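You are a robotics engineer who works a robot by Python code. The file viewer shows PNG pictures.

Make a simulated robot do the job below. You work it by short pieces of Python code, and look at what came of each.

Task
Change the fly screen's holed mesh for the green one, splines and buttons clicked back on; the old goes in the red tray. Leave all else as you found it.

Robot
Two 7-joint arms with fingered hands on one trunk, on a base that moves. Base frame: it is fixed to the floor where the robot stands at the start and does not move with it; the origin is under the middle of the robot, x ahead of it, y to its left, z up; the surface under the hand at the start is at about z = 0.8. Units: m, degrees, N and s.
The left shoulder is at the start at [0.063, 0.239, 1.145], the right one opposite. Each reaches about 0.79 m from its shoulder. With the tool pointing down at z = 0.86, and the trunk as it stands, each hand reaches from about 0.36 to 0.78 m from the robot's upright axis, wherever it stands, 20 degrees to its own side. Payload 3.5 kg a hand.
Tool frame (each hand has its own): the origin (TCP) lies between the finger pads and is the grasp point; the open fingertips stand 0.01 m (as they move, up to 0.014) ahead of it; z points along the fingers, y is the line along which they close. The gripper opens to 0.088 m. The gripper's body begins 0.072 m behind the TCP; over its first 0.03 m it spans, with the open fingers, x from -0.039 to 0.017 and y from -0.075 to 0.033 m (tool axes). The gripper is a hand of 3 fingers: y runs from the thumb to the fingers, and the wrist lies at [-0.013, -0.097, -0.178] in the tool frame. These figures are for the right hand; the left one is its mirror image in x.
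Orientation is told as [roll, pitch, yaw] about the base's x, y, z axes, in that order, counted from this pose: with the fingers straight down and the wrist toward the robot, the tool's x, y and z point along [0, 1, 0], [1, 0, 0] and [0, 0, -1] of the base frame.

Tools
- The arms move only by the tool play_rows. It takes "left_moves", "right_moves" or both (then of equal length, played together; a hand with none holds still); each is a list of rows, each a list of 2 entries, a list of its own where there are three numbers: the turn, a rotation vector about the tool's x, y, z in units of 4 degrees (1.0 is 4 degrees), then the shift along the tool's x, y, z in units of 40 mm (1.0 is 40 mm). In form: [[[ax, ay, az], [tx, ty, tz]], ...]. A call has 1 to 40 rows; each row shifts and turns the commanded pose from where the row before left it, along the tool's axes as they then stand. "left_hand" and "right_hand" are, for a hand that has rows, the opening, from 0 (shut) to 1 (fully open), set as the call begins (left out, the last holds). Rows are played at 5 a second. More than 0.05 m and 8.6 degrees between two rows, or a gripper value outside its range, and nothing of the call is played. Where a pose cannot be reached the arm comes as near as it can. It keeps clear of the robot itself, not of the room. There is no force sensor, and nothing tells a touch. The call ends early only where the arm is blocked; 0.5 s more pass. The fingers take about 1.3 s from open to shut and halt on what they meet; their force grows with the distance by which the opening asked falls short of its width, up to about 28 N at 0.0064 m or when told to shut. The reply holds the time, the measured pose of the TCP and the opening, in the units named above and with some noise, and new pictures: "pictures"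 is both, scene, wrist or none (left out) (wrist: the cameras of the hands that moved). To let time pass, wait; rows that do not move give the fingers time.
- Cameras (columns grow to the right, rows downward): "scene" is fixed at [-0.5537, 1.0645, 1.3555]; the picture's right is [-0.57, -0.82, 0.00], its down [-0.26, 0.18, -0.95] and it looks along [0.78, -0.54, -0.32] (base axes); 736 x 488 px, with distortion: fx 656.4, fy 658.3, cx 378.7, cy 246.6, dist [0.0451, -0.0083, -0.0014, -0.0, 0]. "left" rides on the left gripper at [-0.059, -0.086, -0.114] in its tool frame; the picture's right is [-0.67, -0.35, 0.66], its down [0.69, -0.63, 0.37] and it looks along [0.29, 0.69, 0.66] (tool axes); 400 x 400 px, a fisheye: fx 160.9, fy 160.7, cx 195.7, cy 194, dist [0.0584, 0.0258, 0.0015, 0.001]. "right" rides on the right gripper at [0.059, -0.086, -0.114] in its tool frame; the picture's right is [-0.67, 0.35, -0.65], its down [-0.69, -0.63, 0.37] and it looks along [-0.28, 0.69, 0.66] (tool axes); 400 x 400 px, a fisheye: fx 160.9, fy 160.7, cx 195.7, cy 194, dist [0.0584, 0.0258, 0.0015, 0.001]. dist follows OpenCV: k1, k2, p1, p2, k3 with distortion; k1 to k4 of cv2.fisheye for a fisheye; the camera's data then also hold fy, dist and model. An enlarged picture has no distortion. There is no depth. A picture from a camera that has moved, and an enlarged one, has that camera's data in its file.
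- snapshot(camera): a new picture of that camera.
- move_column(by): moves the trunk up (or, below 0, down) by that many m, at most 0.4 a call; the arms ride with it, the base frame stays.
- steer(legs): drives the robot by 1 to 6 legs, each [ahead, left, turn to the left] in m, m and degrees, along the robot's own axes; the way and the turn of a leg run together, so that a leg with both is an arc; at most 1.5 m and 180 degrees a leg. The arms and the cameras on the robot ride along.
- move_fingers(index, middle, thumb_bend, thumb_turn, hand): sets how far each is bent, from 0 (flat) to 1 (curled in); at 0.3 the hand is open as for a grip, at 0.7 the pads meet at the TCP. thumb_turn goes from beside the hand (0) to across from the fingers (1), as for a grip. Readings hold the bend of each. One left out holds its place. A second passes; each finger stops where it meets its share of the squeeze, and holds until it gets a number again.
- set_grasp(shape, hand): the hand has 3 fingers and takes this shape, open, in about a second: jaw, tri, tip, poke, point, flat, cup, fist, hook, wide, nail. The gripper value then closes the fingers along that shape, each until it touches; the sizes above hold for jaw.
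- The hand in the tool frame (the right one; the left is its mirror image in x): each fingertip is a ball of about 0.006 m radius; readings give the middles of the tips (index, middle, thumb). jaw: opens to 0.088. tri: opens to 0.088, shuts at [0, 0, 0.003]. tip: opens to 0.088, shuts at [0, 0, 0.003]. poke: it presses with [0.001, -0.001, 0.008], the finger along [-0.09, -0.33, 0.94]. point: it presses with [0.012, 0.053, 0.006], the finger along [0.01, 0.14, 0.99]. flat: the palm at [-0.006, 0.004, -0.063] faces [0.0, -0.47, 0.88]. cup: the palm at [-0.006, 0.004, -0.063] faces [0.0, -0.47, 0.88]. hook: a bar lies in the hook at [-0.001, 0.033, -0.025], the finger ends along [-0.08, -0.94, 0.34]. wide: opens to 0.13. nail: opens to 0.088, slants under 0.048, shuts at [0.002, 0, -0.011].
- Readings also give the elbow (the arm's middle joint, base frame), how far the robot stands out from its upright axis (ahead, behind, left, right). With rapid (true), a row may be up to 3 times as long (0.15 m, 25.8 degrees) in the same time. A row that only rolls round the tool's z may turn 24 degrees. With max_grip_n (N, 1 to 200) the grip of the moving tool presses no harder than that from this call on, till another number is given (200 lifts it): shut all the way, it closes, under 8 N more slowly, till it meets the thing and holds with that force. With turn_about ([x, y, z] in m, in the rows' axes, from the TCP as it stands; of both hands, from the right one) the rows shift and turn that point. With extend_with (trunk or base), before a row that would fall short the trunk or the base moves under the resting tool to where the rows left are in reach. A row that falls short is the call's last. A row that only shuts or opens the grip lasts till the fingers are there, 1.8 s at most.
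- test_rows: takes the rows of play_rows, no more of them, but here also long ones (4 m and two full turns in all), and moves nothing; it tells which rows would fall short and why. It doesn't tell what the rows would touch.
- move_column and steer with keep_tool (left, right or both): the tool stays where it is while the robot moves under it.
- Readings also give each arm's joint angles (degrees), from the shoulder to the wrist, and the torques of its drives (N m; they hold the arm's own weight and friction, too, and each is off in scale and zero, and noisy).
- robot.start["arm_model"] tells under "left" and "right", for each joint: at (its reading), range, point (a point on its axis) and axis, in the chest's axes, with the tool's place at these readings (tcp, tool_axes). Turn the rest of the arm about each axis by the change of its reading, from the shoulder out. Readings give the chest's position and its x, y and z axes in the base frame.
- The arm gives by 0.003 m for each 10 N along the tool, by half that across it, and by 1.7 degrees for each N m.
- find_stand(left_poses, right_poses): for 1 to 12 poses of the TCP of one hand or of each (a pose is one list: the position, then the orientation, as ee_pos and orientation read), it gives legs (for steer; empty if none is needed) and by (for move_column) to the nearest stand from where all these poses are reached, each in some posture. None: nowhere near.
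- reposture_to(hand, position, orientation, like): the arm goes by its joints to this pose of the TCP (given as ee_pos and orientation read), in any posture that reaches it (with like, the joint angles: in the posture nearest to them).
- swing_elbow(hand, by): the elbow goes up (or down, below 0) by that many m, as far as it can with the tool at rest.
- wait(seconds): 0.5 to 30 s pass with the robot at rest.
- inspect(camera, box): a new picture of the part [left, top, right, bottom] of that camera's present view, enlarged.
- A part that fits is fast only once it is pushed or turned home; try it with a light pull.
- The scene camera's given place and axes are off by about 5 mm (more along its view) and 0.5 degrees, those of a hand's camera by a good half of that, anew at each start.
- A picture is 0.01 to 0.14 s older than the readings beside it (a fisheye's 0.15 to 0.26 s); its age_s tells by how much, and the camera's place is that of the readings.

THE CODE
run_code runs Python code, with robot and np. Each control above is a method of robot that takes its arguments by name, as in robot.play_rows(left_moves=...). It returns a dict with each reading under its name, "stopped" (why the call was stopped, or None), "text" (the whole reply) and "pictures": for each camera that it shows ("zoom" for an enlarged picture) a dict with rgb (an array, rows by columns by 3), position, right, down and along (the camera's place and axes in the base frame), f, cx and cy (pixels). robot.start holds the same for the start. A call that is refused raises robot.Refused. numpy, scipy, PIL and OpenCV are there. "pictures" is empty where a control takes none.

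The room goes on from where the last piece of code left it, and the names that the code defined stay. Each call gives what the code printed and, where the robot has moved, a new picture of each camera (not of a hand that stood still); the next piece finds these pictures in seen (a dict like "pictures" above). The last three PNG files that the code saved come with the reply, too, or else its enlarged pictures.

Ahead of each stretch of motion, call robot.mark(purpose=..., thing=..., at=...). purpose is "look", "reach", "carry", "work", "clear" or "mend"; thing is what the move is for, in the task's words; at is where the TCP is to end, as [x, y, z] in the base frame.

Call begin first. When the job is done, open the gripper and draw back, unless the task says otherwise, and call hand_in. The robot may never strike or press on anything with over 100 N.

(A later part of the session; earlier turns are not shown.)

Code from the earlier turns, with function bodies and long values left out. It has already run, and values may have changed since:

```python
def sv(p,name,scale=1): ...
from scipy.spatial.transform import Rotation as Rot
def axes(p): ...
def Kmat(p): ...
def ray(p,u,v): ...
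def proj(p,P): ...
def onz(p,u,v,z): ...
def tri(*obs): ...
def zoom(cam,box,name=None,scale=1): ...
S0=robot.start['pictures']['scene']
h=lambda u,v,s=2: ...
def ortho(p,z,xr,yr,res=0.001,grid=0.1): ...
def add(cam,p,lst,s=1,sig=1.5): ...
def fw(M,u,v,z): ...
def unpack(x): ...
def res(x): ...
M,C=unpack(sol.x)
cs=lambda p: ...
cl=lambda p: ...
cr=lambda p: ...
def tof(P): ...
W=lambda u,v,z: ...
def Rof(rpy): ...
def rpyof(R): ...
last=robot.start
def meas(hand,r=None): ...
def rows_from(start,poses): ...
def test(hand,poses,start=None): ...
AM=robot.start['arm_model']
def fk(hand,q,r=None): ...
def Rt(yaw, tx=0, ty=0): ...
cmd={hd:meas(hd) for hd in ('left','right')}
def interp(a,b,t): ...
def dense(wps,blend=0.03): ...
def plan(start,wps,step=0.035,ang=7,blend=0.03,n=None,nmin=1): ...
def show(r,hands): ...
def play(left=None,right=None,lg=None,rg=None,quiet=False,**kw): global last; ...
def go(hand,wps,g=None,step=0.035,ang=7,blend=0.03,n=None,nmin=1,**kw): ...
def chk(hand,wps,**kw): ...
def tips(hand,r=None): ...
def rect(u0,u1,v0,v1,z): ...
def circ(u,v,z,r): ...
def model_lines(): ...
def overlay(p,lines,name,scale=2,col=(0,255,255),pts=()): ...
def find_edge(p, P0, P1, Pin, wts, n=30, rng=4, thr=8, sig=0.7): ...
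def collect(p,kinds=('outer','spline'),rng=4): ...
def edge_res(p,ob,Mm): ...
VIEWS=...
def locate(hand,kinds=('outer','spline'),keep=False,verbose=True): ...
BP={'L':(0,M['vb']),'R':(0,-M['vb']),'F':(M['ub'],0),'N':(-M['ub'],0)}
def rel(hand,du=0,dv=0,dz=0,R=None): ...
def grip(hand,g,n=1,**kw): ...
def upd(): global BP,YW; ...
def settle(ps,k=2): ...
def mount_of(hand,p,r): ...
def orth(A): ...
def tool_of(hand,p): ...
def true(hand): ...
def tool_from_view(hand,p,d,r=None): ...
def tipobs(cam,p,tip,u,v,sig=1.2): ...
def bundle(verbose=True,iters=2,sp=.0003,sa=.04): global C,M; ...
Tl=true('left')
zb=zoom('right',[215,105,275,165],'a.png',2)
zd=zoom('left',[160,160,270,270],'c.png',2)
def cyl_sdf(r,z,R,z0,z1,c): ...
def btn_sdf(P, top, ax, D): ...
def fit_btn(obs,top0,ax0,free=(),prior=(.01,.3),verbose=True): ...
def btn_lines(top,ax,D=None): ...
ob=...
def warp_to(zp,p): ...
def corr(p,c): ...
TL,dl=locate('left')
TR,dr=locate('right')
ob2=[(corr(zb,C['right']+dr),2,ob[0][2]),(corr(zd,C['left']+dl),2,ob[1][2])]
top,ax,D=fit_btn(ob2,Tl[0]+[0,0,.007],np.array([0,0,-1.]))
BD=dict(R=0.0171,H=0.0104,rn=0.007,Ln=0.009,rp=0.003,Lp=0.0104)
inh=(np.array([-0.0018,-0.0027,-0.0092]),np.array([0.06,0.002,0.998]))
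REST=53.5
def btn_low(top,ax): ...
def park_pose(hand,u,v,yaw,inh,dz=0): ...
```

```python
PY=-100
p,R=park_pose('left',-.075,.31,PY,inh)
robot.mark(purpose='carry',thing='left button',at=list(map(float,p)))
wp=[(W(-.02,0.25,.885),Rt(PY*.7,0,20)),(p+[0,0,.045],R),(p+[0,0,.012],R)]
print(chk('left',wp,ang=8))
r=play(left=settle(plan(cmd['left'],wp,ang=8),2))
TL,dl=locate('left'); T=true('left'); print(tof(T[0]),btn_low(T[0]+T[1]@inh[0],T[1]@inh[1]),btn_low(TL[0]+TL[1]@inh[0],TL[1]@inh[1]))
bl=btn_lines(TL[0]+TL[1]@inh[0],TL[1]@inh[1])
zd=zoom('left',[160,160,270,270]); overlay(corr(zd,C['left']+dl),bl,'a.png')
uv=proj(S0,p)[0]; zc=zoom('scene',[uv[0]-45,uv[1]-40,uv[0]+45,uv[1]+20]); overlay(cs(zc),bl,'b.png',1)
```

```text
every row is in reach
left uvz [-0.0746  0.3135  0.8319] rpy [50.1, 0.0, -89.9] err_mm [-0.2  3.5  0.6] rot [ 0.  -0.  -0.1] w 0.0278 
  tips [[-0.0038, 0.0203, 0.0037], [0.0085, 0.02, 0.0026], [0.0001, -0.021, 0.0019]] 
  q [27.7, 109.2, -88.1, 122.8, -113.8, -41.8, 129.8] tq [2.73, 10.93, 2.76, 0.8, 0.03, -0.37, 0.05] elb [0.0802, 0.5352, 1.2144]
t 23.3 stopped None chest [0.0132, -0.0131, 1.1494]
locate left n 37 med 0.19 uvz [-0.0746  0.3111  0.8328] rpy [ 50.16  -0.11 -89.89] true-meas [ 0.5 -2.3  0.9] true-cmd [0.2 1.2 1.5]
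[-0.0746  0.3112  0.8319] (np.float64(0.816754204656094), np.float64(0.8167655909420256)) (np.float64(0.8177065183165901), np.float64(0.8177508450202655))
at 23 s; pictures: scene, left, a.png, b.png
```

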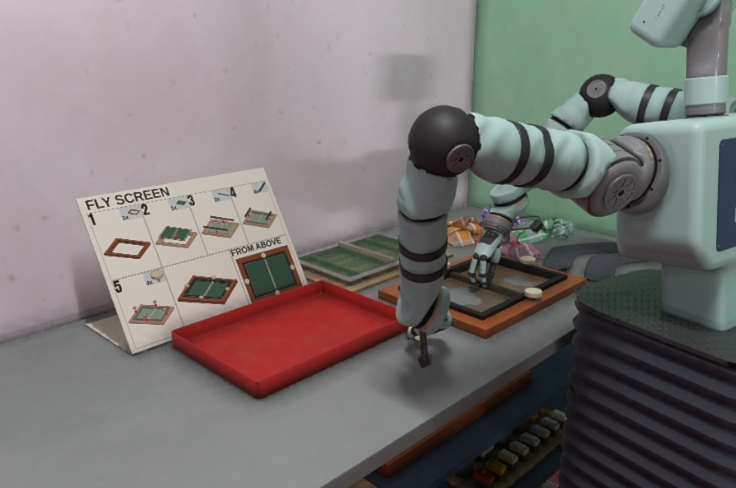

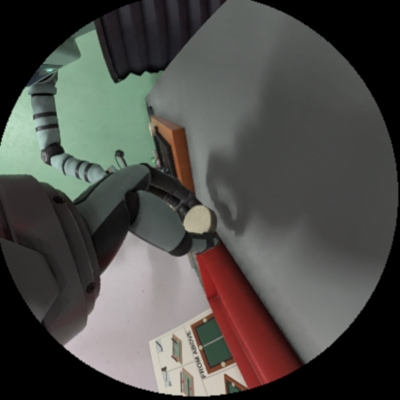

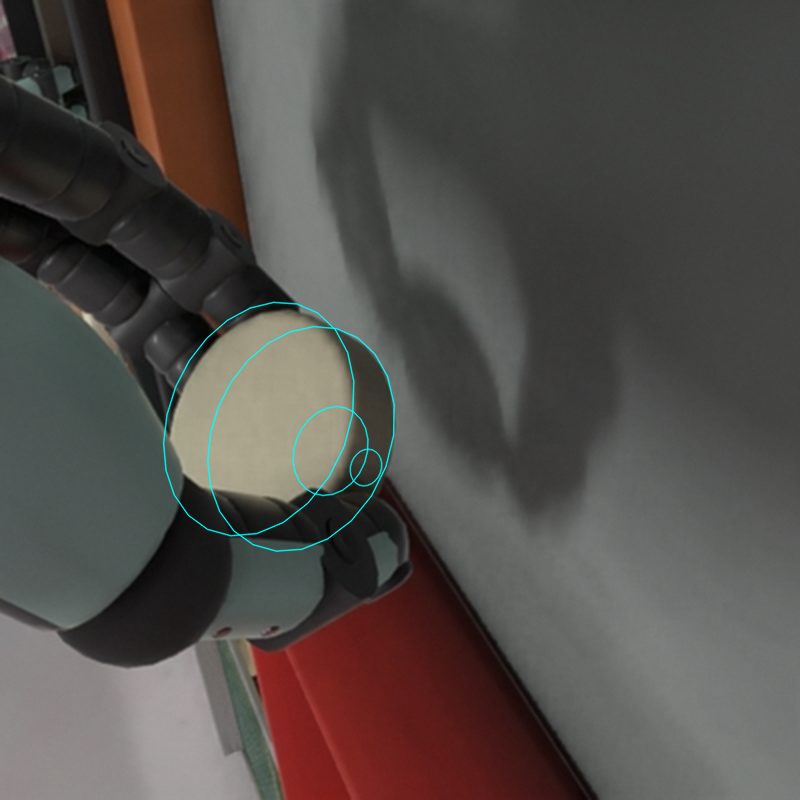

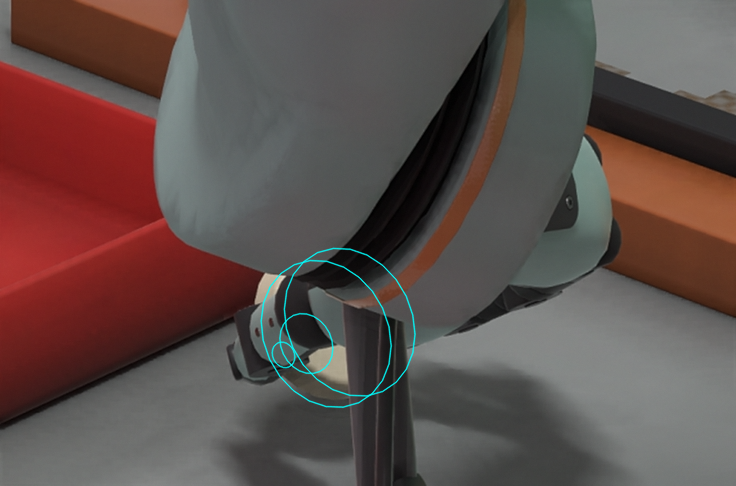

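```python
A,B=M['A'],M['B']
side=[[W(-A,B,M['z0']),W(A,B,M['z0'])],[W(-A,B,M['z1']),W(A,B,M['z1'])],[W(-A,B,M['z0']),W(-A,-B,M['z0'])],[W(-A,B,M['z1']),W(-A,-B,M['z1'])],[W(-A,B,M['z0']),W(-A,B,M['z1'])]]
ze=zoom('left',[140,105,230,195]); overlay(cl(ze),side,'a.png'); overlay(corr(ze,C['left']+dl),side,'b.png')
zc2=zoom('scene',[uv[0]-22,uv[1]-15,uv[0]+14,uv[1]+9]); overlay(cs(zc2),bl,'c.png',1)
```

```text
at 23 s; pictures: a.png, b.png, c.png
```

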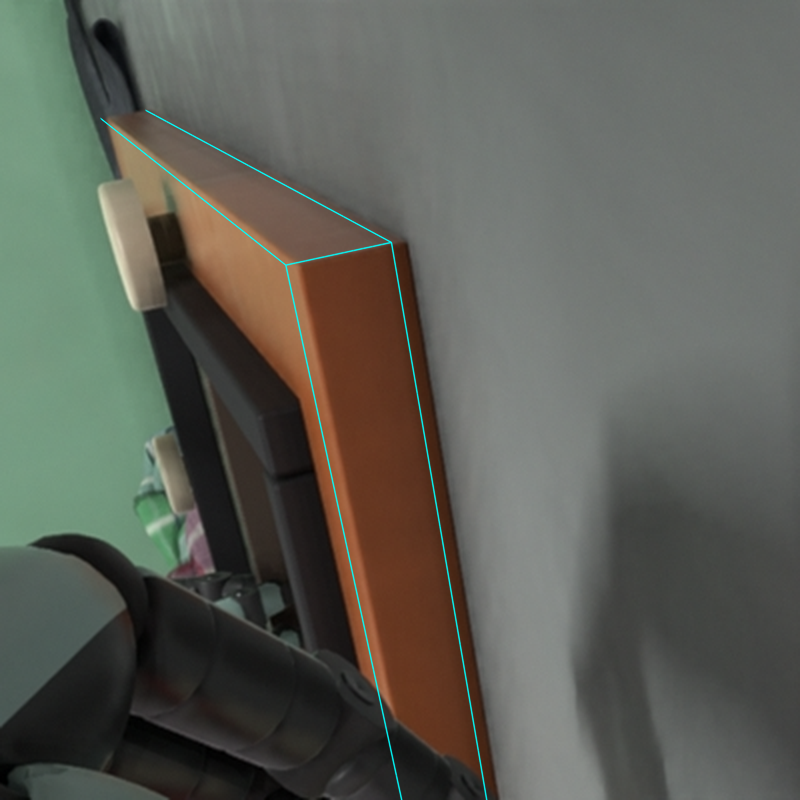

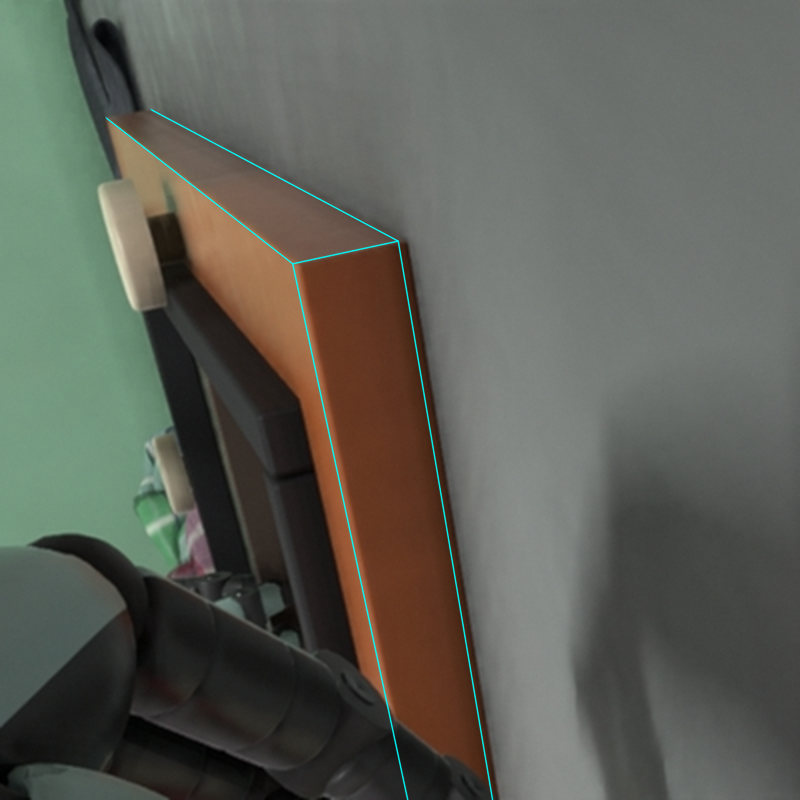

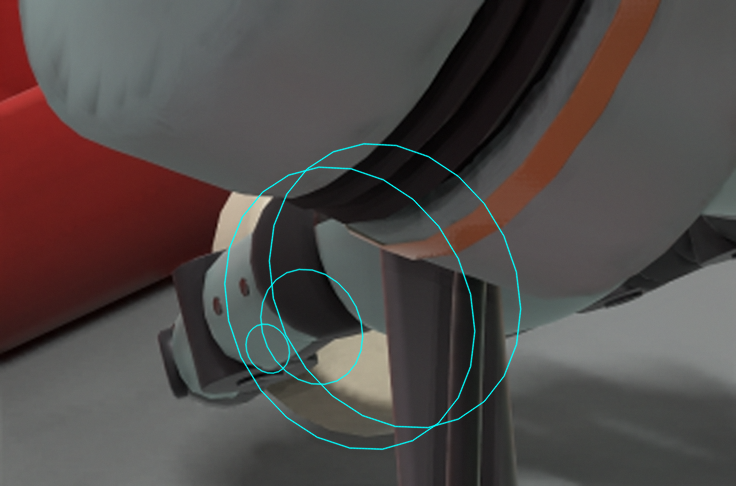

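```python
p_=robot.snapshot(camera='left')['pictures']['left']
VIEWS.append(dict(cam='left',p=p_,kinds=(),d=np.zeros(6),pts=[('left',ze,e,*h(u,v),0.7) for e,u,v in [('-A,B,z1',302,264),('-A,B,z0',406,241),('-A,-B,z1',109,121),('-A,-B,z0',146,111),('-a,b,z2',263,413),('-a,b,z1',299,400)]]))
bundle(sp=.0007,sa=.06)
dl=VIEWS[-1]['d']; TL=tool_from_view('left',p_,dl)
TR,dr=locate('right')
ob2=[(corr(zb,C['right']+dr),2,ob[0][2]),(corr(VIEWS[-2]['pts'][0][1],C['left']+VIEWS[-2]['d']),2,ob[1][2])]
top,ax,D=fit_btn(ob2,Tl[0]+[0,0,.007],np.array([0,0,-1.]))
T_=tool_from_view('left',VIEWS[-2]['p'],VIEWS[-2]['d']); inh=(T_[1].T@(top-T_[0]),T_[1].T@ax); print(inh)
print(btn_low(TL[0]+TL[1]@inh[0],TL[1]@inh[1]),M['z0'])
bl=btn_lines(TL[0]+TL[1]@inh[0],TL[1]@inh[1]); overlay(cs(zc2),bl,'c.png',1); overlay(corr(zd,C['left']+dl),bl,'a.png')
```

```text
{'x0': (0.433, 0.0004), 'y0': (0.0814, 0.0004), 'yaw': (0.1778, 0.0014), 'A': (0.1448, 0.0003), 'B': (0.1945, 0.0004), 'a': (0.1134, 0.0002), 'b': (0.163, 0.0003), 'w': (0.0146, 0.0002), 'z0': (0.8034, 0.0006), 'z1': (0.8222, 0.0005), 'z2': (0.8308, 0.0005), 'z3': (0.8414, 0.0006), 'ub': (0.1236, 0.0005), 'vb': (0.1732, 0.0005)} 10.186686923460169
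scene [0.5511 0.3876 0.0646] [-0.0037 -0.0001 -0.0093]
left [0.1155 0.1265 0.1545] [ 0.0009  0.0007 -0.0058]
right [-0.4158 -0.1836  0.2199] [ 0.0021  0.0011 -0.005 ]
left [ 0.01  0.03 -0.01] [ 0.1 -0.5 -0.5] 95 0.1
right [-0.01 -0.    0.01] [-0.4 -0.1 -0. ] 128 0.1
left [ 0.02 -0.   -0.04] [ 0.7 -1.6  1.1] 114 0.1
right [-0.02 -0.04 -0.  ] [-0.6 -0.5 -0.8] 104 0.1
left [-0.05 -0.01 -0.  ] [ 0.2  1.2 -0.4] 76 0.09
right [ 0.02 -0.    0.  ] [-0.5  0.3  0.6] 102 0.1
left [-0.02 -0.04  0.01] [-0.9  0.4  1.2] 94 0.1
numpy/_core/fromnumeric.py:3860: RuntimeWarning: Mean of empty slice.
  return _methods._mean(a, axis=axis, dtype=dtype,
numpy/_core/_methods.py:144: RuntimeWarning: invalid value encountered in scalar divide
  ret = ret.dtype.type(ret / rcount)
left [ 0.02 -0.02  0.01] [-1.3  0.2 -0.2] 0 nan
tips [[-1.0, -0.4], [0.4, -0.3], [1.2, -0.1], [0.2, 0.4], [3.7, 2.1]]
locate right n 110 med 0.11 uvz [-0.0002  0.0004  0.8225] rpy [  0.4   -0.14 100.27] true-meas [-2.1  0.3  0.3] true-cmd [-3.7  1.1  3.2]
res [ 0.5  0.2  0.3  0.2  0.2  0.3  0.3  0.3  0.3 -0.2 -0.9 -0.7 -0.3 -0.1  0.1 -0.  -0.   0.1  0.2 -0.2 -0.2  0.1  0.4 -0.1  0.  -0.6 -0.6 -0.3 -0.4
 -0.1 -0.8 -0.7 -0.5 -0.   0.4  0.8  1. ] 
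sd [0.0002 0.0003 0.0002 0.0118 0.0145]
(array([-0.0017, -0.002 , -0.0089]), array([0.0715, 0.0048, 0.9974]))
(np.float64(0.8180179775902935), np.float64(0.8183078423659597)) 0.8034382720307044
at 23 s; pictures: c.png, a.png
```

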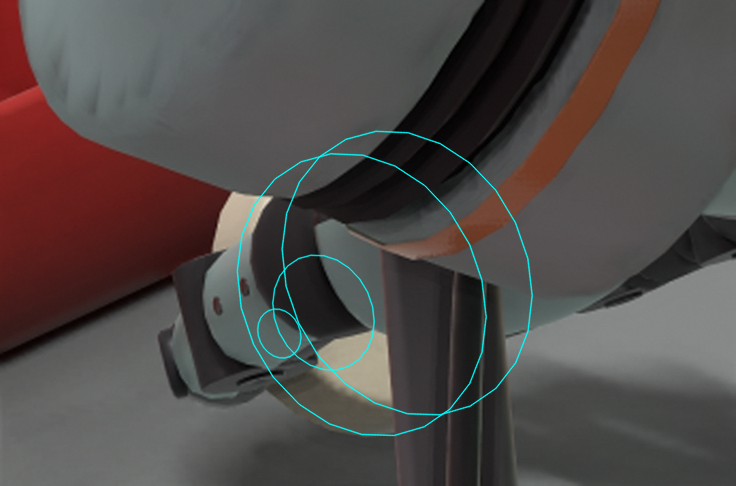

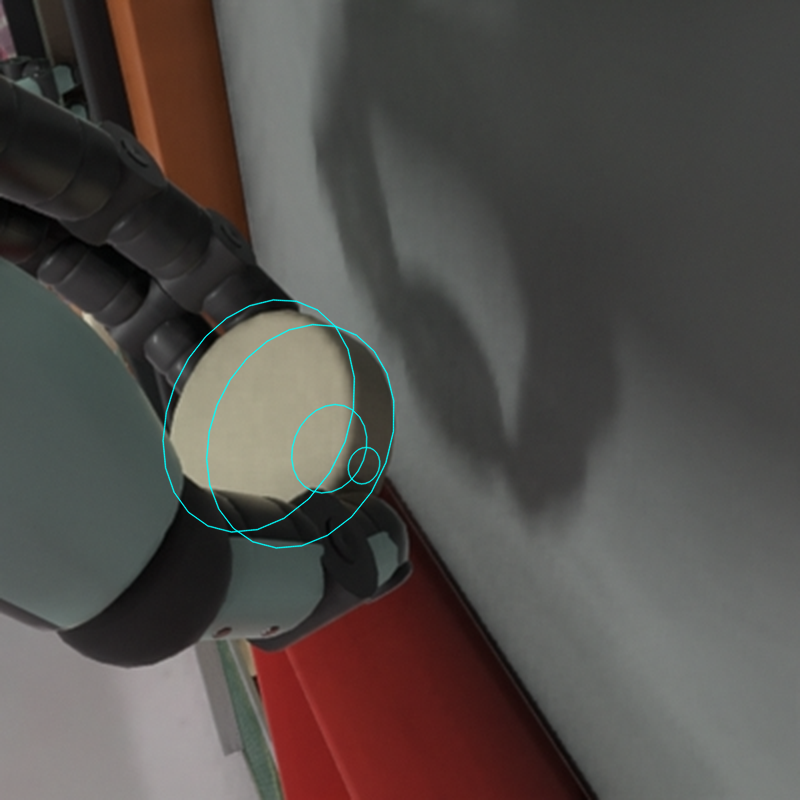

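```python
r=play(left=settle(plan(cmd['left'],[rel('left',0,0,-0.015)],step=0.006),2))
T=true('left'); print(tof(T[0]))
PARK={'b1':dict(cmd=cmd['left'],T=T,hand='left')}
zd=zoom('left',[160,160,270,270],'a.png',2); PARK['b1']['z0']=zd
robot.mark(purpose='clear',thing='left button',at=list(map(float,cmd['left'][0]-0.04*cmd['left'][1][:,2])))
r=grip('left',0.6,n=3)
zd=zoom('left',[160,160,270,270],'b.png',2); PARK['b1']['z1']=zd
zc2=zoom('scene',[uv[0]-30,uv[1]-20,uv[0]+30,uv[1]+20],'c.png')
```

```text
left uvz [-0.0759  0.3128  0.8156] rpy [50.1, 0.0, -89.9] err_mm [-0.8  2.8 -0.7] rot [ 0.  -0.  -0.1] w 0.0278 
  tips [[-0.0038, 0.0203, 0.0037], [0.0094, 0.0192, 0.0039], [0.0003, -0.0209, 0.0019]] 
  q [27.0, 106.4, -88.4, 120.8, -112.8, -42.1, 128.0] tq [2.85, 11.04, 2.88, 0.87, 0.02, -0.34, 0.04] elb [0.083, 0.5367, 1.2009]
t 24.8 stopped None chest [0.0132, -0.0131, 1.1494]
[-0.0765  0.3123  0.8159]
left uvz [-0.0758  0.3127  0.8156] rpy [50.1, 0.0, -89.9] err_mm [-0.7  2.7 -0.7] rot [ 0.  -0.  -0.1] w 0.0519 
  tips [[-0.0036, 0.032, 0.0038], [0.0092, 0.0315, 0.0042], [-0.0006, -0.0327, 0.0032]] 
  q [27.0, 106.4, -88.4, 120.8, -112.8, -42.1, 128.0] tq [2.36, 10.81, 2.77, 0.72, 0.0, -0.39, 0.07] elb [0.083, 0.5367, 1.2009]
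t 26.6 stopped None chest [0.0133, -0.0132, 1.1494]
at 27 s; pictures: scene, left, a.png, b.png, c.png
```

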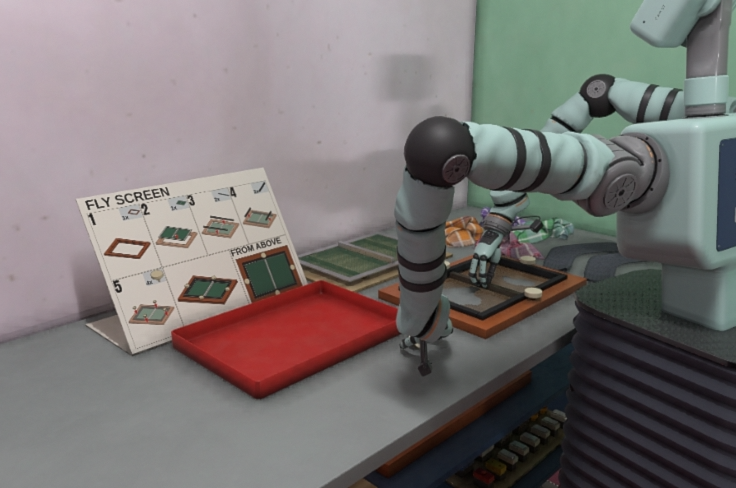

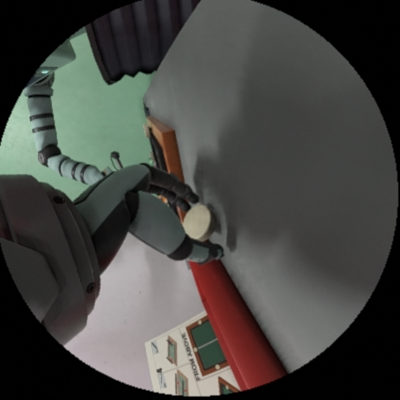

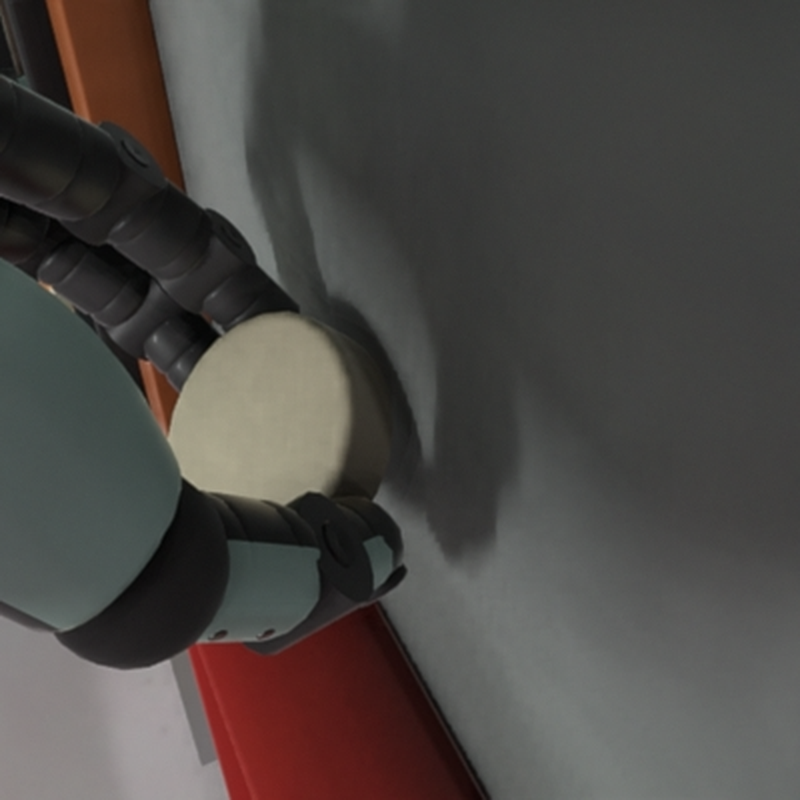

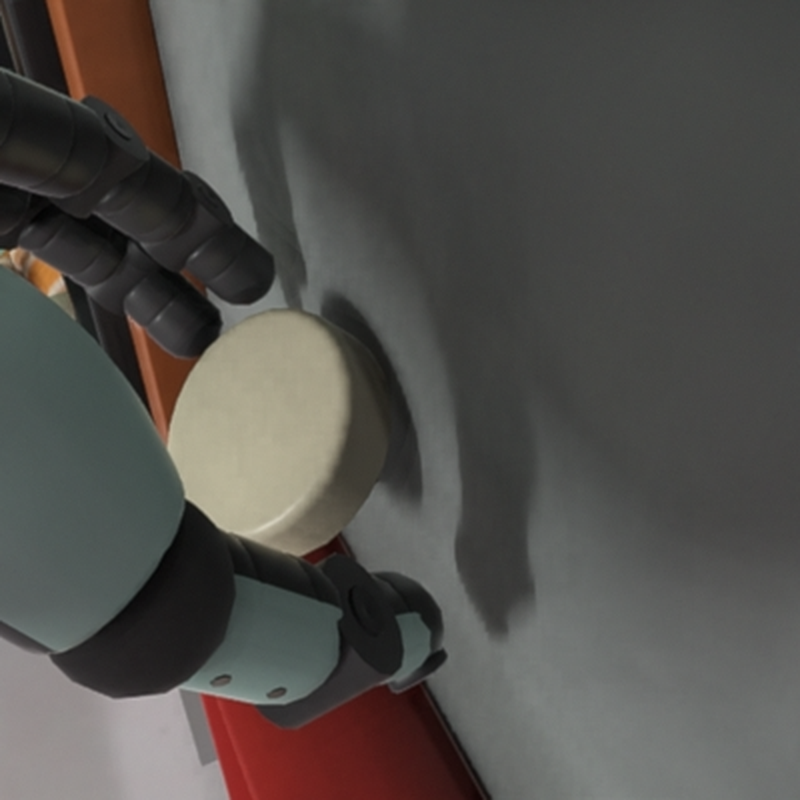

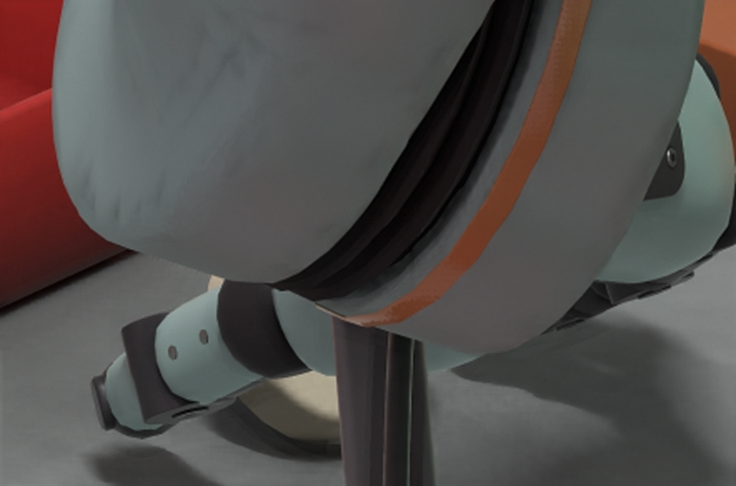

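```python
GT={'left':np.array([0.0003,-0.0024,-0.005]),'right':np.array([0.0,-0.001,-0.005])}
def back(hand,d,up=0):
    p,R=cmd[hand]; return (p-d*R[:,2]+[0,0,up],R)
def btn_grasp(hand,k,yaw):
    R=Rt(yaw); return W(*BP[k],M['z3'])-R@GT[hand],R
pg,Rg=btn_grasp('left','N',-100)
wp=[back('left',0.035,0.02),(W(-.115,.16,.895),Rt(-100,0,20)),(pg+[0,0,.045],Rg),(pg+[0,0,.022],Rg)]
print(chk('left',wp+[(pg,Rg)],ang=8))
robot.mark(purpose='reach',thing='near button',at=list(map(float,pg)))
r=play(left=settle(plan(cmd['left'],wp,ang=8),2))
TL,dl=locate('left')
zd=zoom('left',[160,160,270,270]); overlay(corr(zd,C['left']+dl),model_lines(),'a.png')
zoom('scene',[uv[0]-30,uv[1]-20,uv[0]+30,uv[1]+20],'c.png')
```

```text
left hand would fall short: row 6, 7, 12, 13, 14 (row 6: joint 2, 4 at its end (1 is at the shoulder); short by 0.012 m and 2.0 degrees; another posture of the arm reaches the last pose; with extend_with the robot looks for a place from which the rows are in reach)
left uvz [-0.1108  0.2007  0.8841] rpy [27.4, -0.1, -89.9] err_mm [-22.6 202.2  25.7] rot [ -0.  -27.4  -0.1] w 0.053 
  tips [[-0.0051, 0.0325, 0.0037], [0.0092, 0.0315, 0.0042], [-0.0006, -0.0327, 0.0032]] 
  q [-37.1, 145.7, -11.6, 142.7, -76.8, -38.7, 132.9] tq [6.26, 2.75, 1.74, 0.43, -0.12, -0.24, 0.1] elb [0.1986, 0.4284, 1.3241]
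t 29.1 stopped None chest [0.0143, -0.0141, 1.1495]
time: 29.1
left_ee_pos: [0.2885, 0.2593, 0.8841]
left_orientation: [27.4, -0.1, -89.9]
left_width: 0.053
left_shape: jaw
left_bend: [0.46, 0.46, 0.46, 1.0]
left_fingertips: [[-0.0051, 0.0325, 0.0037], [0.0092, 0.0315, 0.0042], [-0.0006, -0.0327, 0.0032]]
left_joint angles: [-37.1, 145.7, -11.6, 142.7, -76.8, -38.7, 132.9]
left_joint torques: [6.26, 2.75, 1.74, 0.43, -0.12, -0.24, 0.1]
left_elbow: [0.1986, 0.4284, 1.3241]
left hand out of reach, approached as far as the arm can: row 6 (row 6: joint 2, 4 at its end (1 is at the shoulder); short by 0.012 m and 2.0 degrees)
right_ee_pos: [0.435, 0.0814, 0.822]
right_orientation: [0.2, 0.0, 100.1]
right_width: 0.006
right_shape: jaw
right_bend: [0.69, 0.69, 0.65, 1.0]
right_fingertips: [[0.0061, 0.0075, 0.0027], [-0.0089, 0.0083, 0.0028], [0.0, -0.0108, 0.002]]
right_joint angles: [117.7, 10.0, -136.9, 81.2, -136.5, -27.0, -106.0]
right_joint torques: [10.79, 3.72, 0.25, -1.5, -0.31, 0.22, 0.02]
right_elbow: [0.3547, -0.1411, 1.226]
left joints allow a turn about the tool's z of: [20.0, 0.0]
trunk travel left (down, up): [-0.225, 0.23]
robot x, y, heading: [-0.0008, -0.0002, -0.0]
stands out: [0.515, 0.231, 0.487, 0.321]
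chest position: [0.0143, -0.0141, 1.1495]
chest axes: [[0.9899, 0.0015, -0.1419], [0.0002, 0.9999, 0.0115], [0.1419, -0.0114, 0.9898]]
locate left n 34 med 0.15 uvz [-0.1097  0.1994  0.8837] rpy [ 27.41  -0.15 -89.95] true-meas [ 1.3 -1.1 -0.4] true-cmd [-21.3 201.1  25.3]
at 29 s; pictures: scene, left, a.png, c.png
```

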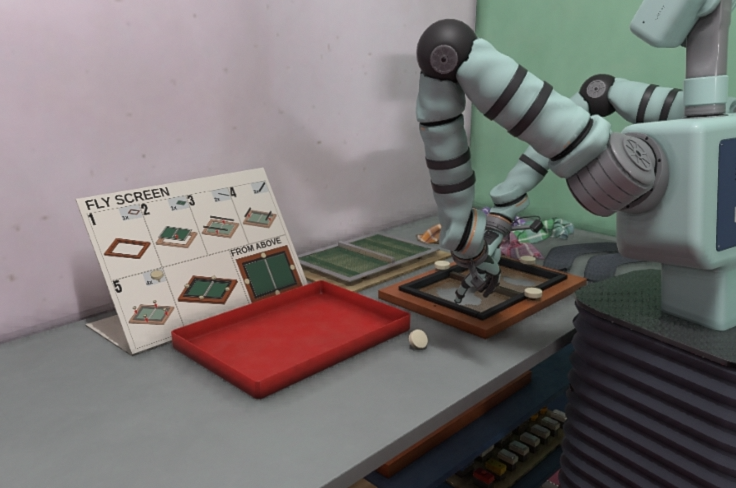

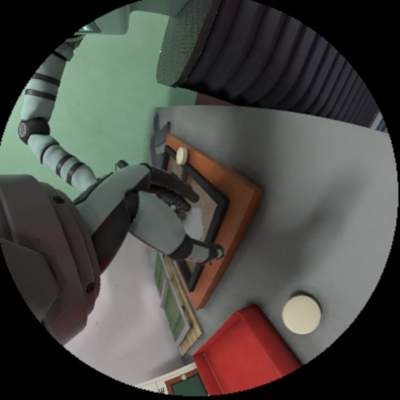

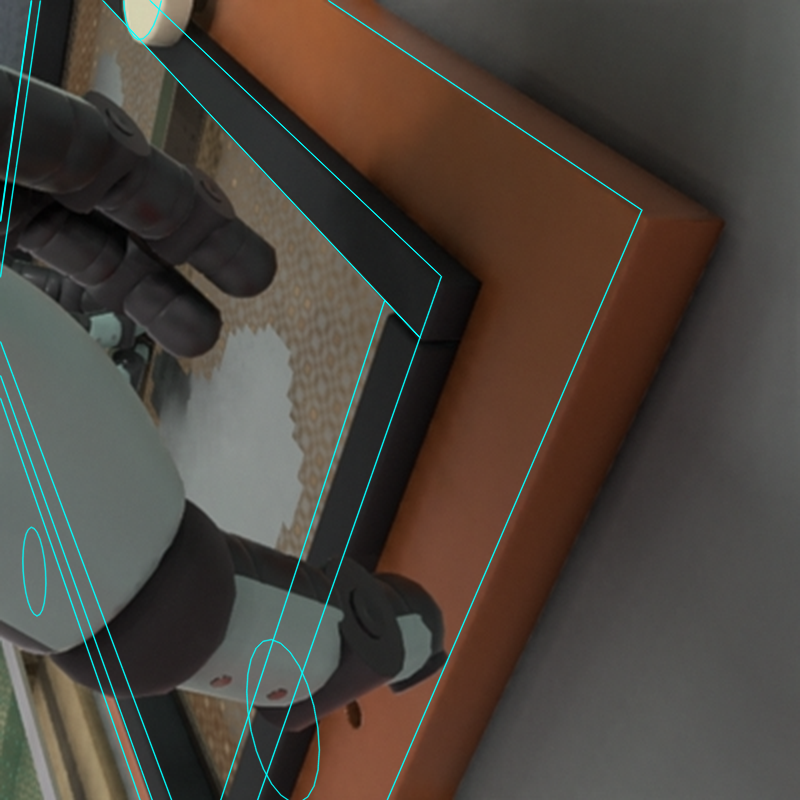

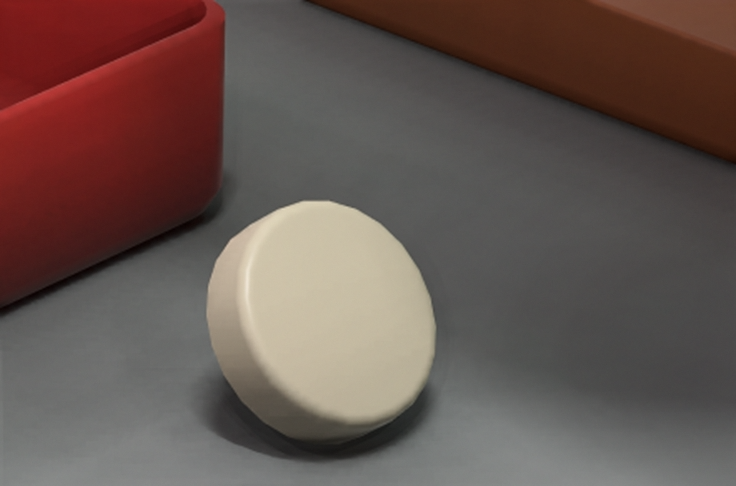

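```python
cmd['left']=true('left')
_play=play
def play(left=None,right=None,guard=True,**kw):
    if guard:
        P={k:list(v) for k,v in dict(left=left,right=right).items() if v}; N=max(len(v) for v in P.values())
        t=robot.test_rows(**{hd+'_moves':rows_from(cmd[hd],v+[v[-1]]*(N-len(v))) for hd,v in P.items()})['text']
        if not t.startswith('every row is in reach'): raise RuntimeError(t)
    return _play(left=left,right=right,**kw)
for mid in [(W(-.08,.17,.885),Rt(-100,0,5)),(W(-.09,.13,.88),Rt(-100,0,0)),(W(-.06,.17,.885),Rt(-90,0,0))]:
  for yaw in (-100,-90,-75):
    pg,Rg=btn_grasp('left','N',yaw)
    print(yaw,chk('left',[mid,(pg+[0,0,.04],Rg),(pg,Rg)],ang=8)[:220])
  pg,Rg=btn_grasp('left','F',-90); print('F',chk('left',[mid,(pg+[0,0,.04],Rg),(pg,Rg)],ang=8)[:220])
```

```text
-100 left hand would fall short: row 3, 4, 8, 9, 10 (row 3: joint 2, 7 at its end (1 is at the shoulder); short by 0.009 m and 4.0 degrees; another posture of the arm reaches the last pose; with extend_with the robot looks fo
-90 left hand would fall short: row 3, 4, 8, 9, 10 (row 3: joint 2, 7 at its end (1 is at the shoulder); short by 0.009 m and 4.0 degrees; another posture of the arm reaches the last pose; with extend_with the robot looks fo
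-75 left hand would fall short: row 3, 4, 8, 9, 10 (row 3: joint 2, 7 at its end (1 is at the shoulder); short by 0.008 m and 4.0 degrees; another posture of the arm reaches the last pose; with extend_with the robot looks fo
F left hand would fall short: row 3, 4, 5, 6, 7, 8, 9, 10, 11 (row 3: joint 2, 7 at its end (1 is at the shoulder); short by 0.009 m and 4.0 degrees; another posture of the arm reaches the last pose; with extend_with the r
-100 left hand would fall short: row 4, 7, 8, 9, 10 (row 4: joint 2, 7 at its end (1 is at the shoulder); short by 0.023 m and 7.0 degrees; another posture of the arm reaches the last pose; with extend_with the robot looks fo
-90 left hand would fall short: row 4, 6, 7, 8, 9, 10 (row 4: joint 2, 7 at its end (1 is at the shoulder); short by 0.023 m and 7.0 degrees; another posture of the arm reaches the last pose; with extend_with the robot looks
-75 left hand would fall short: row 4, 7, 8, 9, 10 (row 4: joint 2, 7 at its end (1 is at the shoulder); short by 0.023 m and 7.0 degrees; another posture of the arm reaches the last pose; with extend_with the robot looks fo
F left hand would fall short: row 3, 4, 5, 6, 7, 8, 9, 10, 11, 13 (row 3: joint 2, 7 at its end (1 is at the shoulder); short by 0.005 m and 2.0 degrees; another posture of the arm reaches the last pose; with extend_with t
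-100 left hand would fall short: row 3, 4, 8, 9, 10, 11 (row 3: joint 2, 7 at its end (1 is at the shoulder); short by 0.004 m and 2.0 degrees; another posture of the arm reaches the last pose; with extend_with the robot look
-90 left hand would fall short: row 3, 4, 8, 9, 10, 11 (row 3: joint 2, 7 at its end (1 is at the shoulder); short by 0.004 m and 2.0 degrees; another posture of the arm reaches the last pose; with extend_with the robot look
-75 left hand would fall short: row 3, 4, 8, 9, 10, 11 (row 3: joint 2, 7 at its end (1 is at the shoulder); short by 0.004 m and 2.0 degrees; another posture of the arm reaches the last pose; with extend_with the robot look
F left hand would fall short: row 3, 4, 5, 6, 7, 8, 9, 10, 11, 13 (row 3: joint 2, 7 at its end (1 is at the shoulder); short by 0.005 m and 2.0 degrees; another posture of the arm reaches the last pose; with extend_with t
at 29 s; pictures: scene
```

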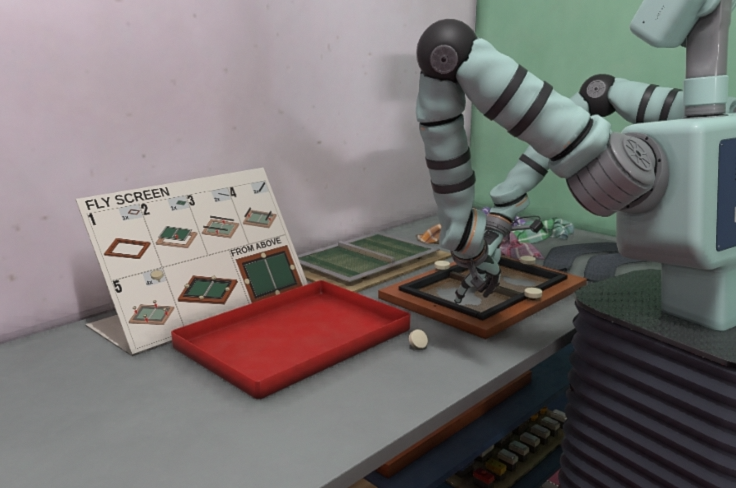

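```python
def rod(a,th):
    K=np.array([[0,-a[2],a[1]],[a[2],0,-a[0]],[-a[1],a[0],0]]); return np.eye(3)+np.sin(th)*K+(1-np.cos(th))*K@K
AX={hd:[np.array(a)/np.linalg.norm(a) for a in AM[hd]['axis']] for hd in AM}
OFF={'left':np.zeros(3),'right':np.zeros(3)}
def fkj(hand,q,ch=None):
    m=AM[hand]; R=np.eye(3); t=np.zeros(3); pts=[]; axs=[]
    for i in range(7):
        a=AX[hand][i]; p=np.array(m['point'][i]); Ri=rod(a,np.radians(q[i]-m['at'][i]))
        pts.append(R@p+t); axs.append(R@a); t=t+R@(p-Ri@p); R=R@Ri
    cp,Ca=ch or (np.array(last['chest position']),np.array(last['chest axes']).T)
    P=cp+Ca@(R@np.array(m['tcp'])+t)+OFF[hand]; pts=np.array(pts)@Ca.T+cp+OFF[hand]; axs=np.array(axs)@Ca.T
    J=np.vstack([np.cross(axs,P-pts).T,axs.T]); return P,Ca@R@np.array(m['tool_axes']).T,pts,J
for hd in OFF: OFF[hd]=true(hd)[0]-fkj(hd,last[hd+'_joint angles'])[0]
print(OFF)
def ik(hand,T,q0,it=60,ch=None,null=None):
    q=np.array(q0,float); lo,hi=np.array(AM[hand]['range']).T
    for k in range(it):
        P,R,pts,J=fkj(hand,q,ch); e=np.r_[T[0]-P,Rot.from_matrix(T[1]@R.T).as_rotvec()*0.2]; J[3:]*=0.2
        if np.linalg.norm(e)<2e-4: return q,True,pts
        dq=J.T@np.linalg.solve(J@J.T+1e-4*np.eye(6),e); dq*=min(1,0.4/np.abs(dq).max()); q=np.clip(q+np.degrees(dq),lo,hi)
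    return q,False,pts
def sols(hand,T,n=60,ch=None):
    lo,hi=np.array(AM[hand]['range']).T; rg=np.random.default_rng(0); out=[]
    for i in range(n):
        q,ok,pts=ik(hand,T,rg.uniform(lo,hi)*.8+.1*(lo+hi),ch=ch)
        if ok: out.append((q,pts[3],np.min(np.minimum(q-lo,hi-q))))
    out.sort(key=lambda s:(s[0][5]>0,s[1][2])); return out
def psols(hand,T,name,n=80,ch=None):
    print(name); lastz=None
    for q,e,m in sols(hand,T,n,ch):
        if m>3 and (lastz is None or abs(e[2]-lastz)>0.035): print('  ',np.round(q),np.round(e,2),round(m)); lastz=e[2]
psols('left',btn_grasp('left','N',-100),'N -100'); psols('left',btn_grasp('left','N',-60),'N -60'); psols('left',btn_grasp('left','F',-90),'F -90')
psols('left',PARK['b1']['cmd'],'park1'); psols('left',cmd['left'],'now')
psols('left',(W(-.09,.34,.82),Rt(-20,0,-53)),'park other way')
```

```text
{'left': array([ 0.0037, -0.0111,  0.004 ]), 'right': array([ 0.0011, -0.009 ,  0.0009])}
N -100
   [  10.   -4.  -11.  129.  104. -158.   13.] [0.09 0.2  0.85] 6
   [ 35.  47. -47. 130.  88. -81.   5.] [0.22 0.42 0.96] 14
   [  90.   58. -110.  131.   62.  -26.   23.] [0.33 0.39 1.17] 13
   [ 102.   53. -124.  131.   37.  -16.   48.] [0.34 0.36 1.21] 13
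   [ 118.   39. -142.  130.  -39.  -19.  135.] [0.36 0.28 1.27] 5
   [ 11.   1. -13. 129. 161. 148.  70.] [0.1  0.23 0.85] 3
   [  23.   33.  -32.  130. -153.  103.  120.] [0.17 0.37 0.9 ] 11
   [  40.   50.  -52.  130. -135.   74.  143.] [0.23 0.42 0.99] 14
   [  51.   56.  -65.  131. -130.   61.  154.] [0.26 0.43 1.03] 13
   [  69.   60.  -85.  131. -126.   45.  167.] [0.29 0.43 1.1 ] 5
N -60
   [  -4.  -11.  -18.  139.   53. -126.   10.] [0.02 0.16 0.85] 5
   [ 27.  42. -48. 140.  57. -94.  54.] [0.18 0.4  0.93] 4
   [  93.   51. -117.  141.   29.  -61.  109.] [0.34 0.36 1.17] 3
   [  0.  -1. -22. 139. 151. 122. 114.] [0.04 0.21 0.85] 5
   [ 117.   32. -141.  140.  159.   59.  -64.] [0.36 0.25 1.26] 4
F -90
   [  49.   -2.   18.   75.   75. -130.  -24.] [0.27 0.19 0.93] 21
   [ 55.  36. -39.  76. 106. -82. -24.] [0.3  0.35 1.  ] 58
   [ 79.  49. -85.  77. 132. -49. -40.] [0.34 0.37 1.11] 32
   [ 109.  -14.  142.   76.  -37.  -97. -100.] [0.34 0.07 1.16] 5
   [  47.   18.  -10.   75. -158.  108.   90.] [0.28 0.28 0.94] 6
   [  53.   34.  -34.   76. -127.   86.  107.] [0.3  0.34 0.99] 37
   [  61.   42.  -52.   76. -108.   72.  113.] [0.32 0.36 1.03] 56
   [ 71.  47. -70.  76. -90.  58. 115.] [0.33 0.37 1.08] 57
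   [  89.   48. -102.   77.  -53.   40.  107.] [0.35 0.35 1.15] 45
   [ 103.   42. -128.   76.   -9.   33.   81.] [0.36 0.31 1.2 ] 19
park1
   [  -3.   -0.   55.  121.  125. -136.  -84.] [0.01 0.25 0.85] 23
   [ -24.   23.   32.  120.  116.  -88. -104.] [-0.09  0.36  0.91] 24
   [ -33.  101.  -22.  119. -124.  -33.  134.] [0.05 0.53 1.19] 25
   [  -7.    3.   51.  121. -150.  128.    1.] [-0.01  0.27  0.85] 14
   [ -20.   17.   37.  120. -123.   98.   20.] [-0.07  0.33  0.89] 24
   [-31.  37.  24. 119. -99.  68.  30.] [-0.11  0.41  0.96] 25
   [-38.  54.  15. 119. -77.  46.  29.] [-0.1   0.47  1.03] 25
   [-43.  85.  -1. 119.  -1.  24. -24.] [-0.02  0.52  1.15] 23
   [-38.  98. -14. 119.  33.  30. -56.] [0.03 0.53 1.18] 25
now
park other way
   [   3.   16.   57.   96.  142. -151.   44.] [0.05 0.34 0.86] 13
   [ -14.   34.   34.   95.  135. -106.   15.] [-0.03  0.41  0.92] 29
   [-21.  46.  24.  95. 140. -88.   3.] [-0.05  0.45  0.97] 24
   [-25.  57.  14.  94. 149. -74.  -9.] [-0.04  0.48  1.01] 15
   [ -17.   93.  -30.   95. -157.  -57.  -58.] [0.05 0.53 1.15] 7
   [  54.  100. -117.   96. -129.  -64.  -77.] [0.12 0.52 1.19] 30
   [  -6.   24.   45.   95. -134.  126.  118.] [0.   0.37 0.88] 30
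   [-21.  47.  23.  95. -90.  87. 131.] [-0.05  0.45  0.97] 41
   [-25.  57.  15.  94. -74.  75. 129.] [-0.04  0.48  1.01] 41
   [-23.  89. -20.  94. -15.  56.  99.] [0.03 0.53 1.13] 43
   [  7.  99. -62.  96.   6.  59.  80.] [0.08 0.53 1.17] 48
at 29 s; pictures: none, as the robot has not moved
```

```python
def handpts(hand,P,R):
    s=1 if hand=='right' else -1
    L=np.array([[0,.04,.008],[0,-.04,.008],[s*.059,-.086,-.114],[-s*.039,-.075,-.072],[-s*.039,.033,-.072],[s*.017,.033,-.072]])
    return P+L@R.T
def simj(hand,q0,q1,n=11):
    for t in np.linspace(0,1,n):
        P,R,pts,_=fkj(hand,np.array(q0)*(1-t)+np.array(q1)*t); hp=handpts(hand,P,R)
        print(round(t,1),np.round(tof(P),3),'minz',round(hp[:,2].min(),3),'elb',np.round(pts[3],2),'wr',np.round(tof(pts[5]),2))
q0=last['left_joint angles']
for tg in [(W(-.11,.07,.90),Rt(-105)),(W(-.11,.13,.91),Rt(-110,0,10))]:
    q1,ok,_=ik('left',tg,[45,55,-58,132,-132,70,148]); print(ok,np.round(q1)); simj('left',q0,q1)
for nm,T_ in [('L-90',btn_grasp('left','L',-90)),('L-45',btn_grasp('left','L',-45)),('L0',btn_grasp('left','L',0)),('spL',(W(0,.155,.83),Rt(-90))),('spLpark',(W(0,.228,.81),Rt(-90))),('tray',(W(.118,.445,.82),Rt(-90))),('spF',(W(.105,0,.83),Rt(0)))]:
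    psols('left',T_,nm,40)
```

```text
True [  45.   72.  -47.  136. -108.   67.  132.]
0.0 [-0.11   0.199  0.884] minz 0.876 elb [0.2  0.42 1.33] wr [-0.16  0.31  1.05]
0.1 [-0.095  0.216  0.889] minz 0.882 elb [0.17 0.44 1.32] wr [-0.15  0.32  1.05]
0.2 [-0.085  0.225  0.891] minz 0.884 elb [0.14 0.47 1.31] wr [-0.15  0.32  1.06]
0.3 [-0.079  0.227  0.891] minz 0.883 elb [0.11 0.49 1.29] wr [-0.14  0.32  1.06]
0.4 [-0.076  0.22   0.888] minz 0.88 elb [0.1  0.51 1.26] wr [-0.13  0.32  1.06]
0.5 [-0.076  0.205  0.884] minz 0.875 elb [0.09 0.52 1.23] wr [-0.12  0.31  1.05]
0.6 [-0.077  0.182  0.882] minz 0.872 elb [0.1  0.53 1.19] wr [-0.11  0.29  1.05]
0.7 [-0.081  0.156  0.882] minz 0.871 elb [0.11 0.53 1.16] wr [-0.1   0.26  1.05]
0.8 [-0.088  0.126  0.885] minz 0.874 elb [0.14 0.52 1.12] wr [-0.09  0.23  1.06]
0.9 [-0.098  0.097  0.891] minz 0.881 elb [0.17 0.51 1.1 ] wr [-0.08  0.2   1.06]
1.0 [-0.11  0.07  0.9 ] minz 0.892 elb [0.21 0.49 1.08] wr [-0.07  0.16  1.08]
True [ 34.  91. -41. 141. -94.  53. 114.]
0.0 [-0.11   0.199  0.884] minz 0.876 elb [0.2  0.42 1.33] wr [-0.16  0.31  1.05]
0.1 [-0.097  0.213  0.889] minz 0.881 elb [0.17 0.44 1.33] wr [-0.16  0.31  1.05]
0.2 [-0.089  0.221  0.893] minz 0.884 elb [0.15 0.46 1.32] wr [-0.15  0.32  1.06]
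0.3 [-0.084  0.225  0.896] minz 0.886 elb [0.13 0.47 1.31] wr [-0.15  0.32  1.07]
0.4 [-0.081  0.223  0.897] minz 0.887 elb [0.11 0.49 1.29] wr [-0.14  0.31  1.07]
0.5 [-0.081  0.216  0.897] minz 0.888 elb [0.1  0.5  1.27] wr [-0.13  0.31  1.07]
0.6 [-0.083  0.204  0.897] minz 0.888 elb [0.09 0.51 1.25] wr [-0.13  0.3   1.07]
0.7 [-0.087  0.188  0.898] minz 0.89 elb [0.1  0.52 1.22] wr [-0.12  0.29  1.07]
0.8 [-0.093  0.169  0.9  ] minz 0.892 elb [0.11 0.52 1.2 ] wr [-0.11  0.27  1.08]
0.9 [-0.101  0.149  0.904] minz 0.896 elb [0.12 0.52 1.17] wr [-0.1   0.25  1.08]
1.0 [-0.11  0.13  0.91] minz 0.902 elb [0.14 0.52 1.15] wr [-0.09  0.23  1.09]
L-90
   [  20.   15.   18.  111.  124. -159.    4.] [0.15 0.31 0.87] 5
   [  16.   45.   -4.  111.  112. -105.  -19.] [0.14 0.44 0.94] 33
   [ 21.  64. -21. 111. 114. -80. -28.] [0.15 0.49 1.01] 33
   [ 107.   -7.  140.  112.  -29. -120. -127.] [0.35 0.1  1.16] 7
   [  17.   33.    5.  111. -153.  124.   81.] [0.14 0.39 0.9 ] 11
   [  17.   49.   -7.  111. -129.  100.   98.] [0.14 0.45 0.95] 33
   [  21.   63.  -20.  111. -112.   81.  106.] [0.15 0.49 1.01] 33
   [ 40.  80. -51. 112. -88.  54. 111.] [0.18 0.51 1.11] 32
   [ 71.  85. -92. 113. -67.  37. 106.] [0.21 0.5  1.17] 31
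   [  98.   81. -127.  112.  -37.   26.   87.] [0.24 0.47 1.22] 20
L-45
   [  15.   -3.   25.  127.   77. -136.    8.] [0.12 0.22 0.85] 17
   [  7.  48.  -6. 126.  76. -85.  23.] [0.09 0.45 0.94] 18
   [ 63.  89. -87. 128.  48. -32.  57.] [0.18 0.51 1.17] 16
   [  94.   86. -125.  128.   24.  -25.   82.] [0.22 0.48 1.22] 16
   [   7.   48.   -6.  126. -153.   84.  154.] [0.09 0.45 0.94] 11
   [  47.   88.  -68.  128. -143.   37. -151.] [0.17 0.51 1.14] 16
L0
   [   7.   -4.    8.  134.   33. -116.   39.] [0.08 0.21 0.85] 10
   [ 28.  70. -44. 135.  52. -94. 108.] [0.16 0.49 1.04] 9
   [ 73.  80. -98. 136.  45. -79. 130.] [0.23 0.48 1.16] 8
spL
   [  21.   11.   18.  111.  121. -159.    4.] [0.15 0.29 0.87] 5
   [  17.   41.   -5.  111.  110. -107.  -17.] [0.14 0.42 0.93] 33
   [ 23.  62. -24. 111. 111. -79. -26.] [0.16 0.48 1.01] 33
   [ 107.  -10.  141.  111.  -27. -119. -126.] [0.35 0.09 1.15] 6
   [  17.   32.    2.  111. -152.  120.   84.] [0.14 0.38 0.9 ] 12
   [  19.   52.  -14.  111. -125.   92.  103.] [0.15 0.46 0.97] 33
   [  23.   62.  -24.  111. -113.   78.  109.] [0.16 0.48 1.01] 33
   [ 40.  77. -52. 112. -92.  55. 115.] [0.19 0.5  1.09] 32
   [ 55.  81. -71. 112. -82.  44. 114.] [0.2  0.5  1.13] 32
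   [  88.   81. -114.  112.  -52.   27.  101.] [0.24 0.47 1.2 ] 32
   [ 106.   73. -140.  112.   -9.   20.   66.] [0.27 0.44 1.24] 7
spLpark
   [ 11.  52.  -3. 104. 116. -98. -33.] [0.11 0.46 0.96] 40
   [ 13.  63. -13. 105. 118. -83. -39.] [0.11 0.49 1.01] 39
   [  99.    2.  138.  105.  -31. -121. -132.] [0.37 0.16 1.13] 9
   [  12.   35.   11.  105. -151.  124.   70.] [0.11 0.4  0.9 ] 13
   [  11.   48.    0.  104. -130.  104.   84.] [0.11 0.45 0.95] 34
   [  12.   59.   -9.  105. -115.   89.   91.] [0.11 0.48 0.99] 39
   [ 35.  84. -53. 106. -77.  53.  95.] [0.16 0.52 1.12] 38
   [ 61.  88. -87. 106. -59.  41.  88.] [0.19 0.51 1.16] 38
   [  95.   83. -132.  106.  -22.   31.   63.] [0.23 0.48 1.22] 15
tray
   [  57.   51.   52.   12.   65. -130.  -79.] [0.27 0.44 1.07] 10
spF
   [  31.   -3.  -11.  100.   19. -109.   62.] [0.2  0.19 0.88] 20
   [  46.   29.  -42.  101.   49. -110.   99.] [0.27 0.32 0.95] 43
   [ 78.  45. -85. 102.  63. -88. 123.] [0.34 0.35 1.1 ] 42
   [  90.   44. -102.  102.   64.  -77.  130.] [0.36 0.33 1.15] 42
   [ 30. -19.   3. 100. 121. 100. 160.] [0.18 0.12 0.89] 4
   [  98.   42. -112.  102. -154.   70.  -85.] [0.37 0.31 1.18] 10
at 29 s; pictures: none, as the robot has not moved
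```

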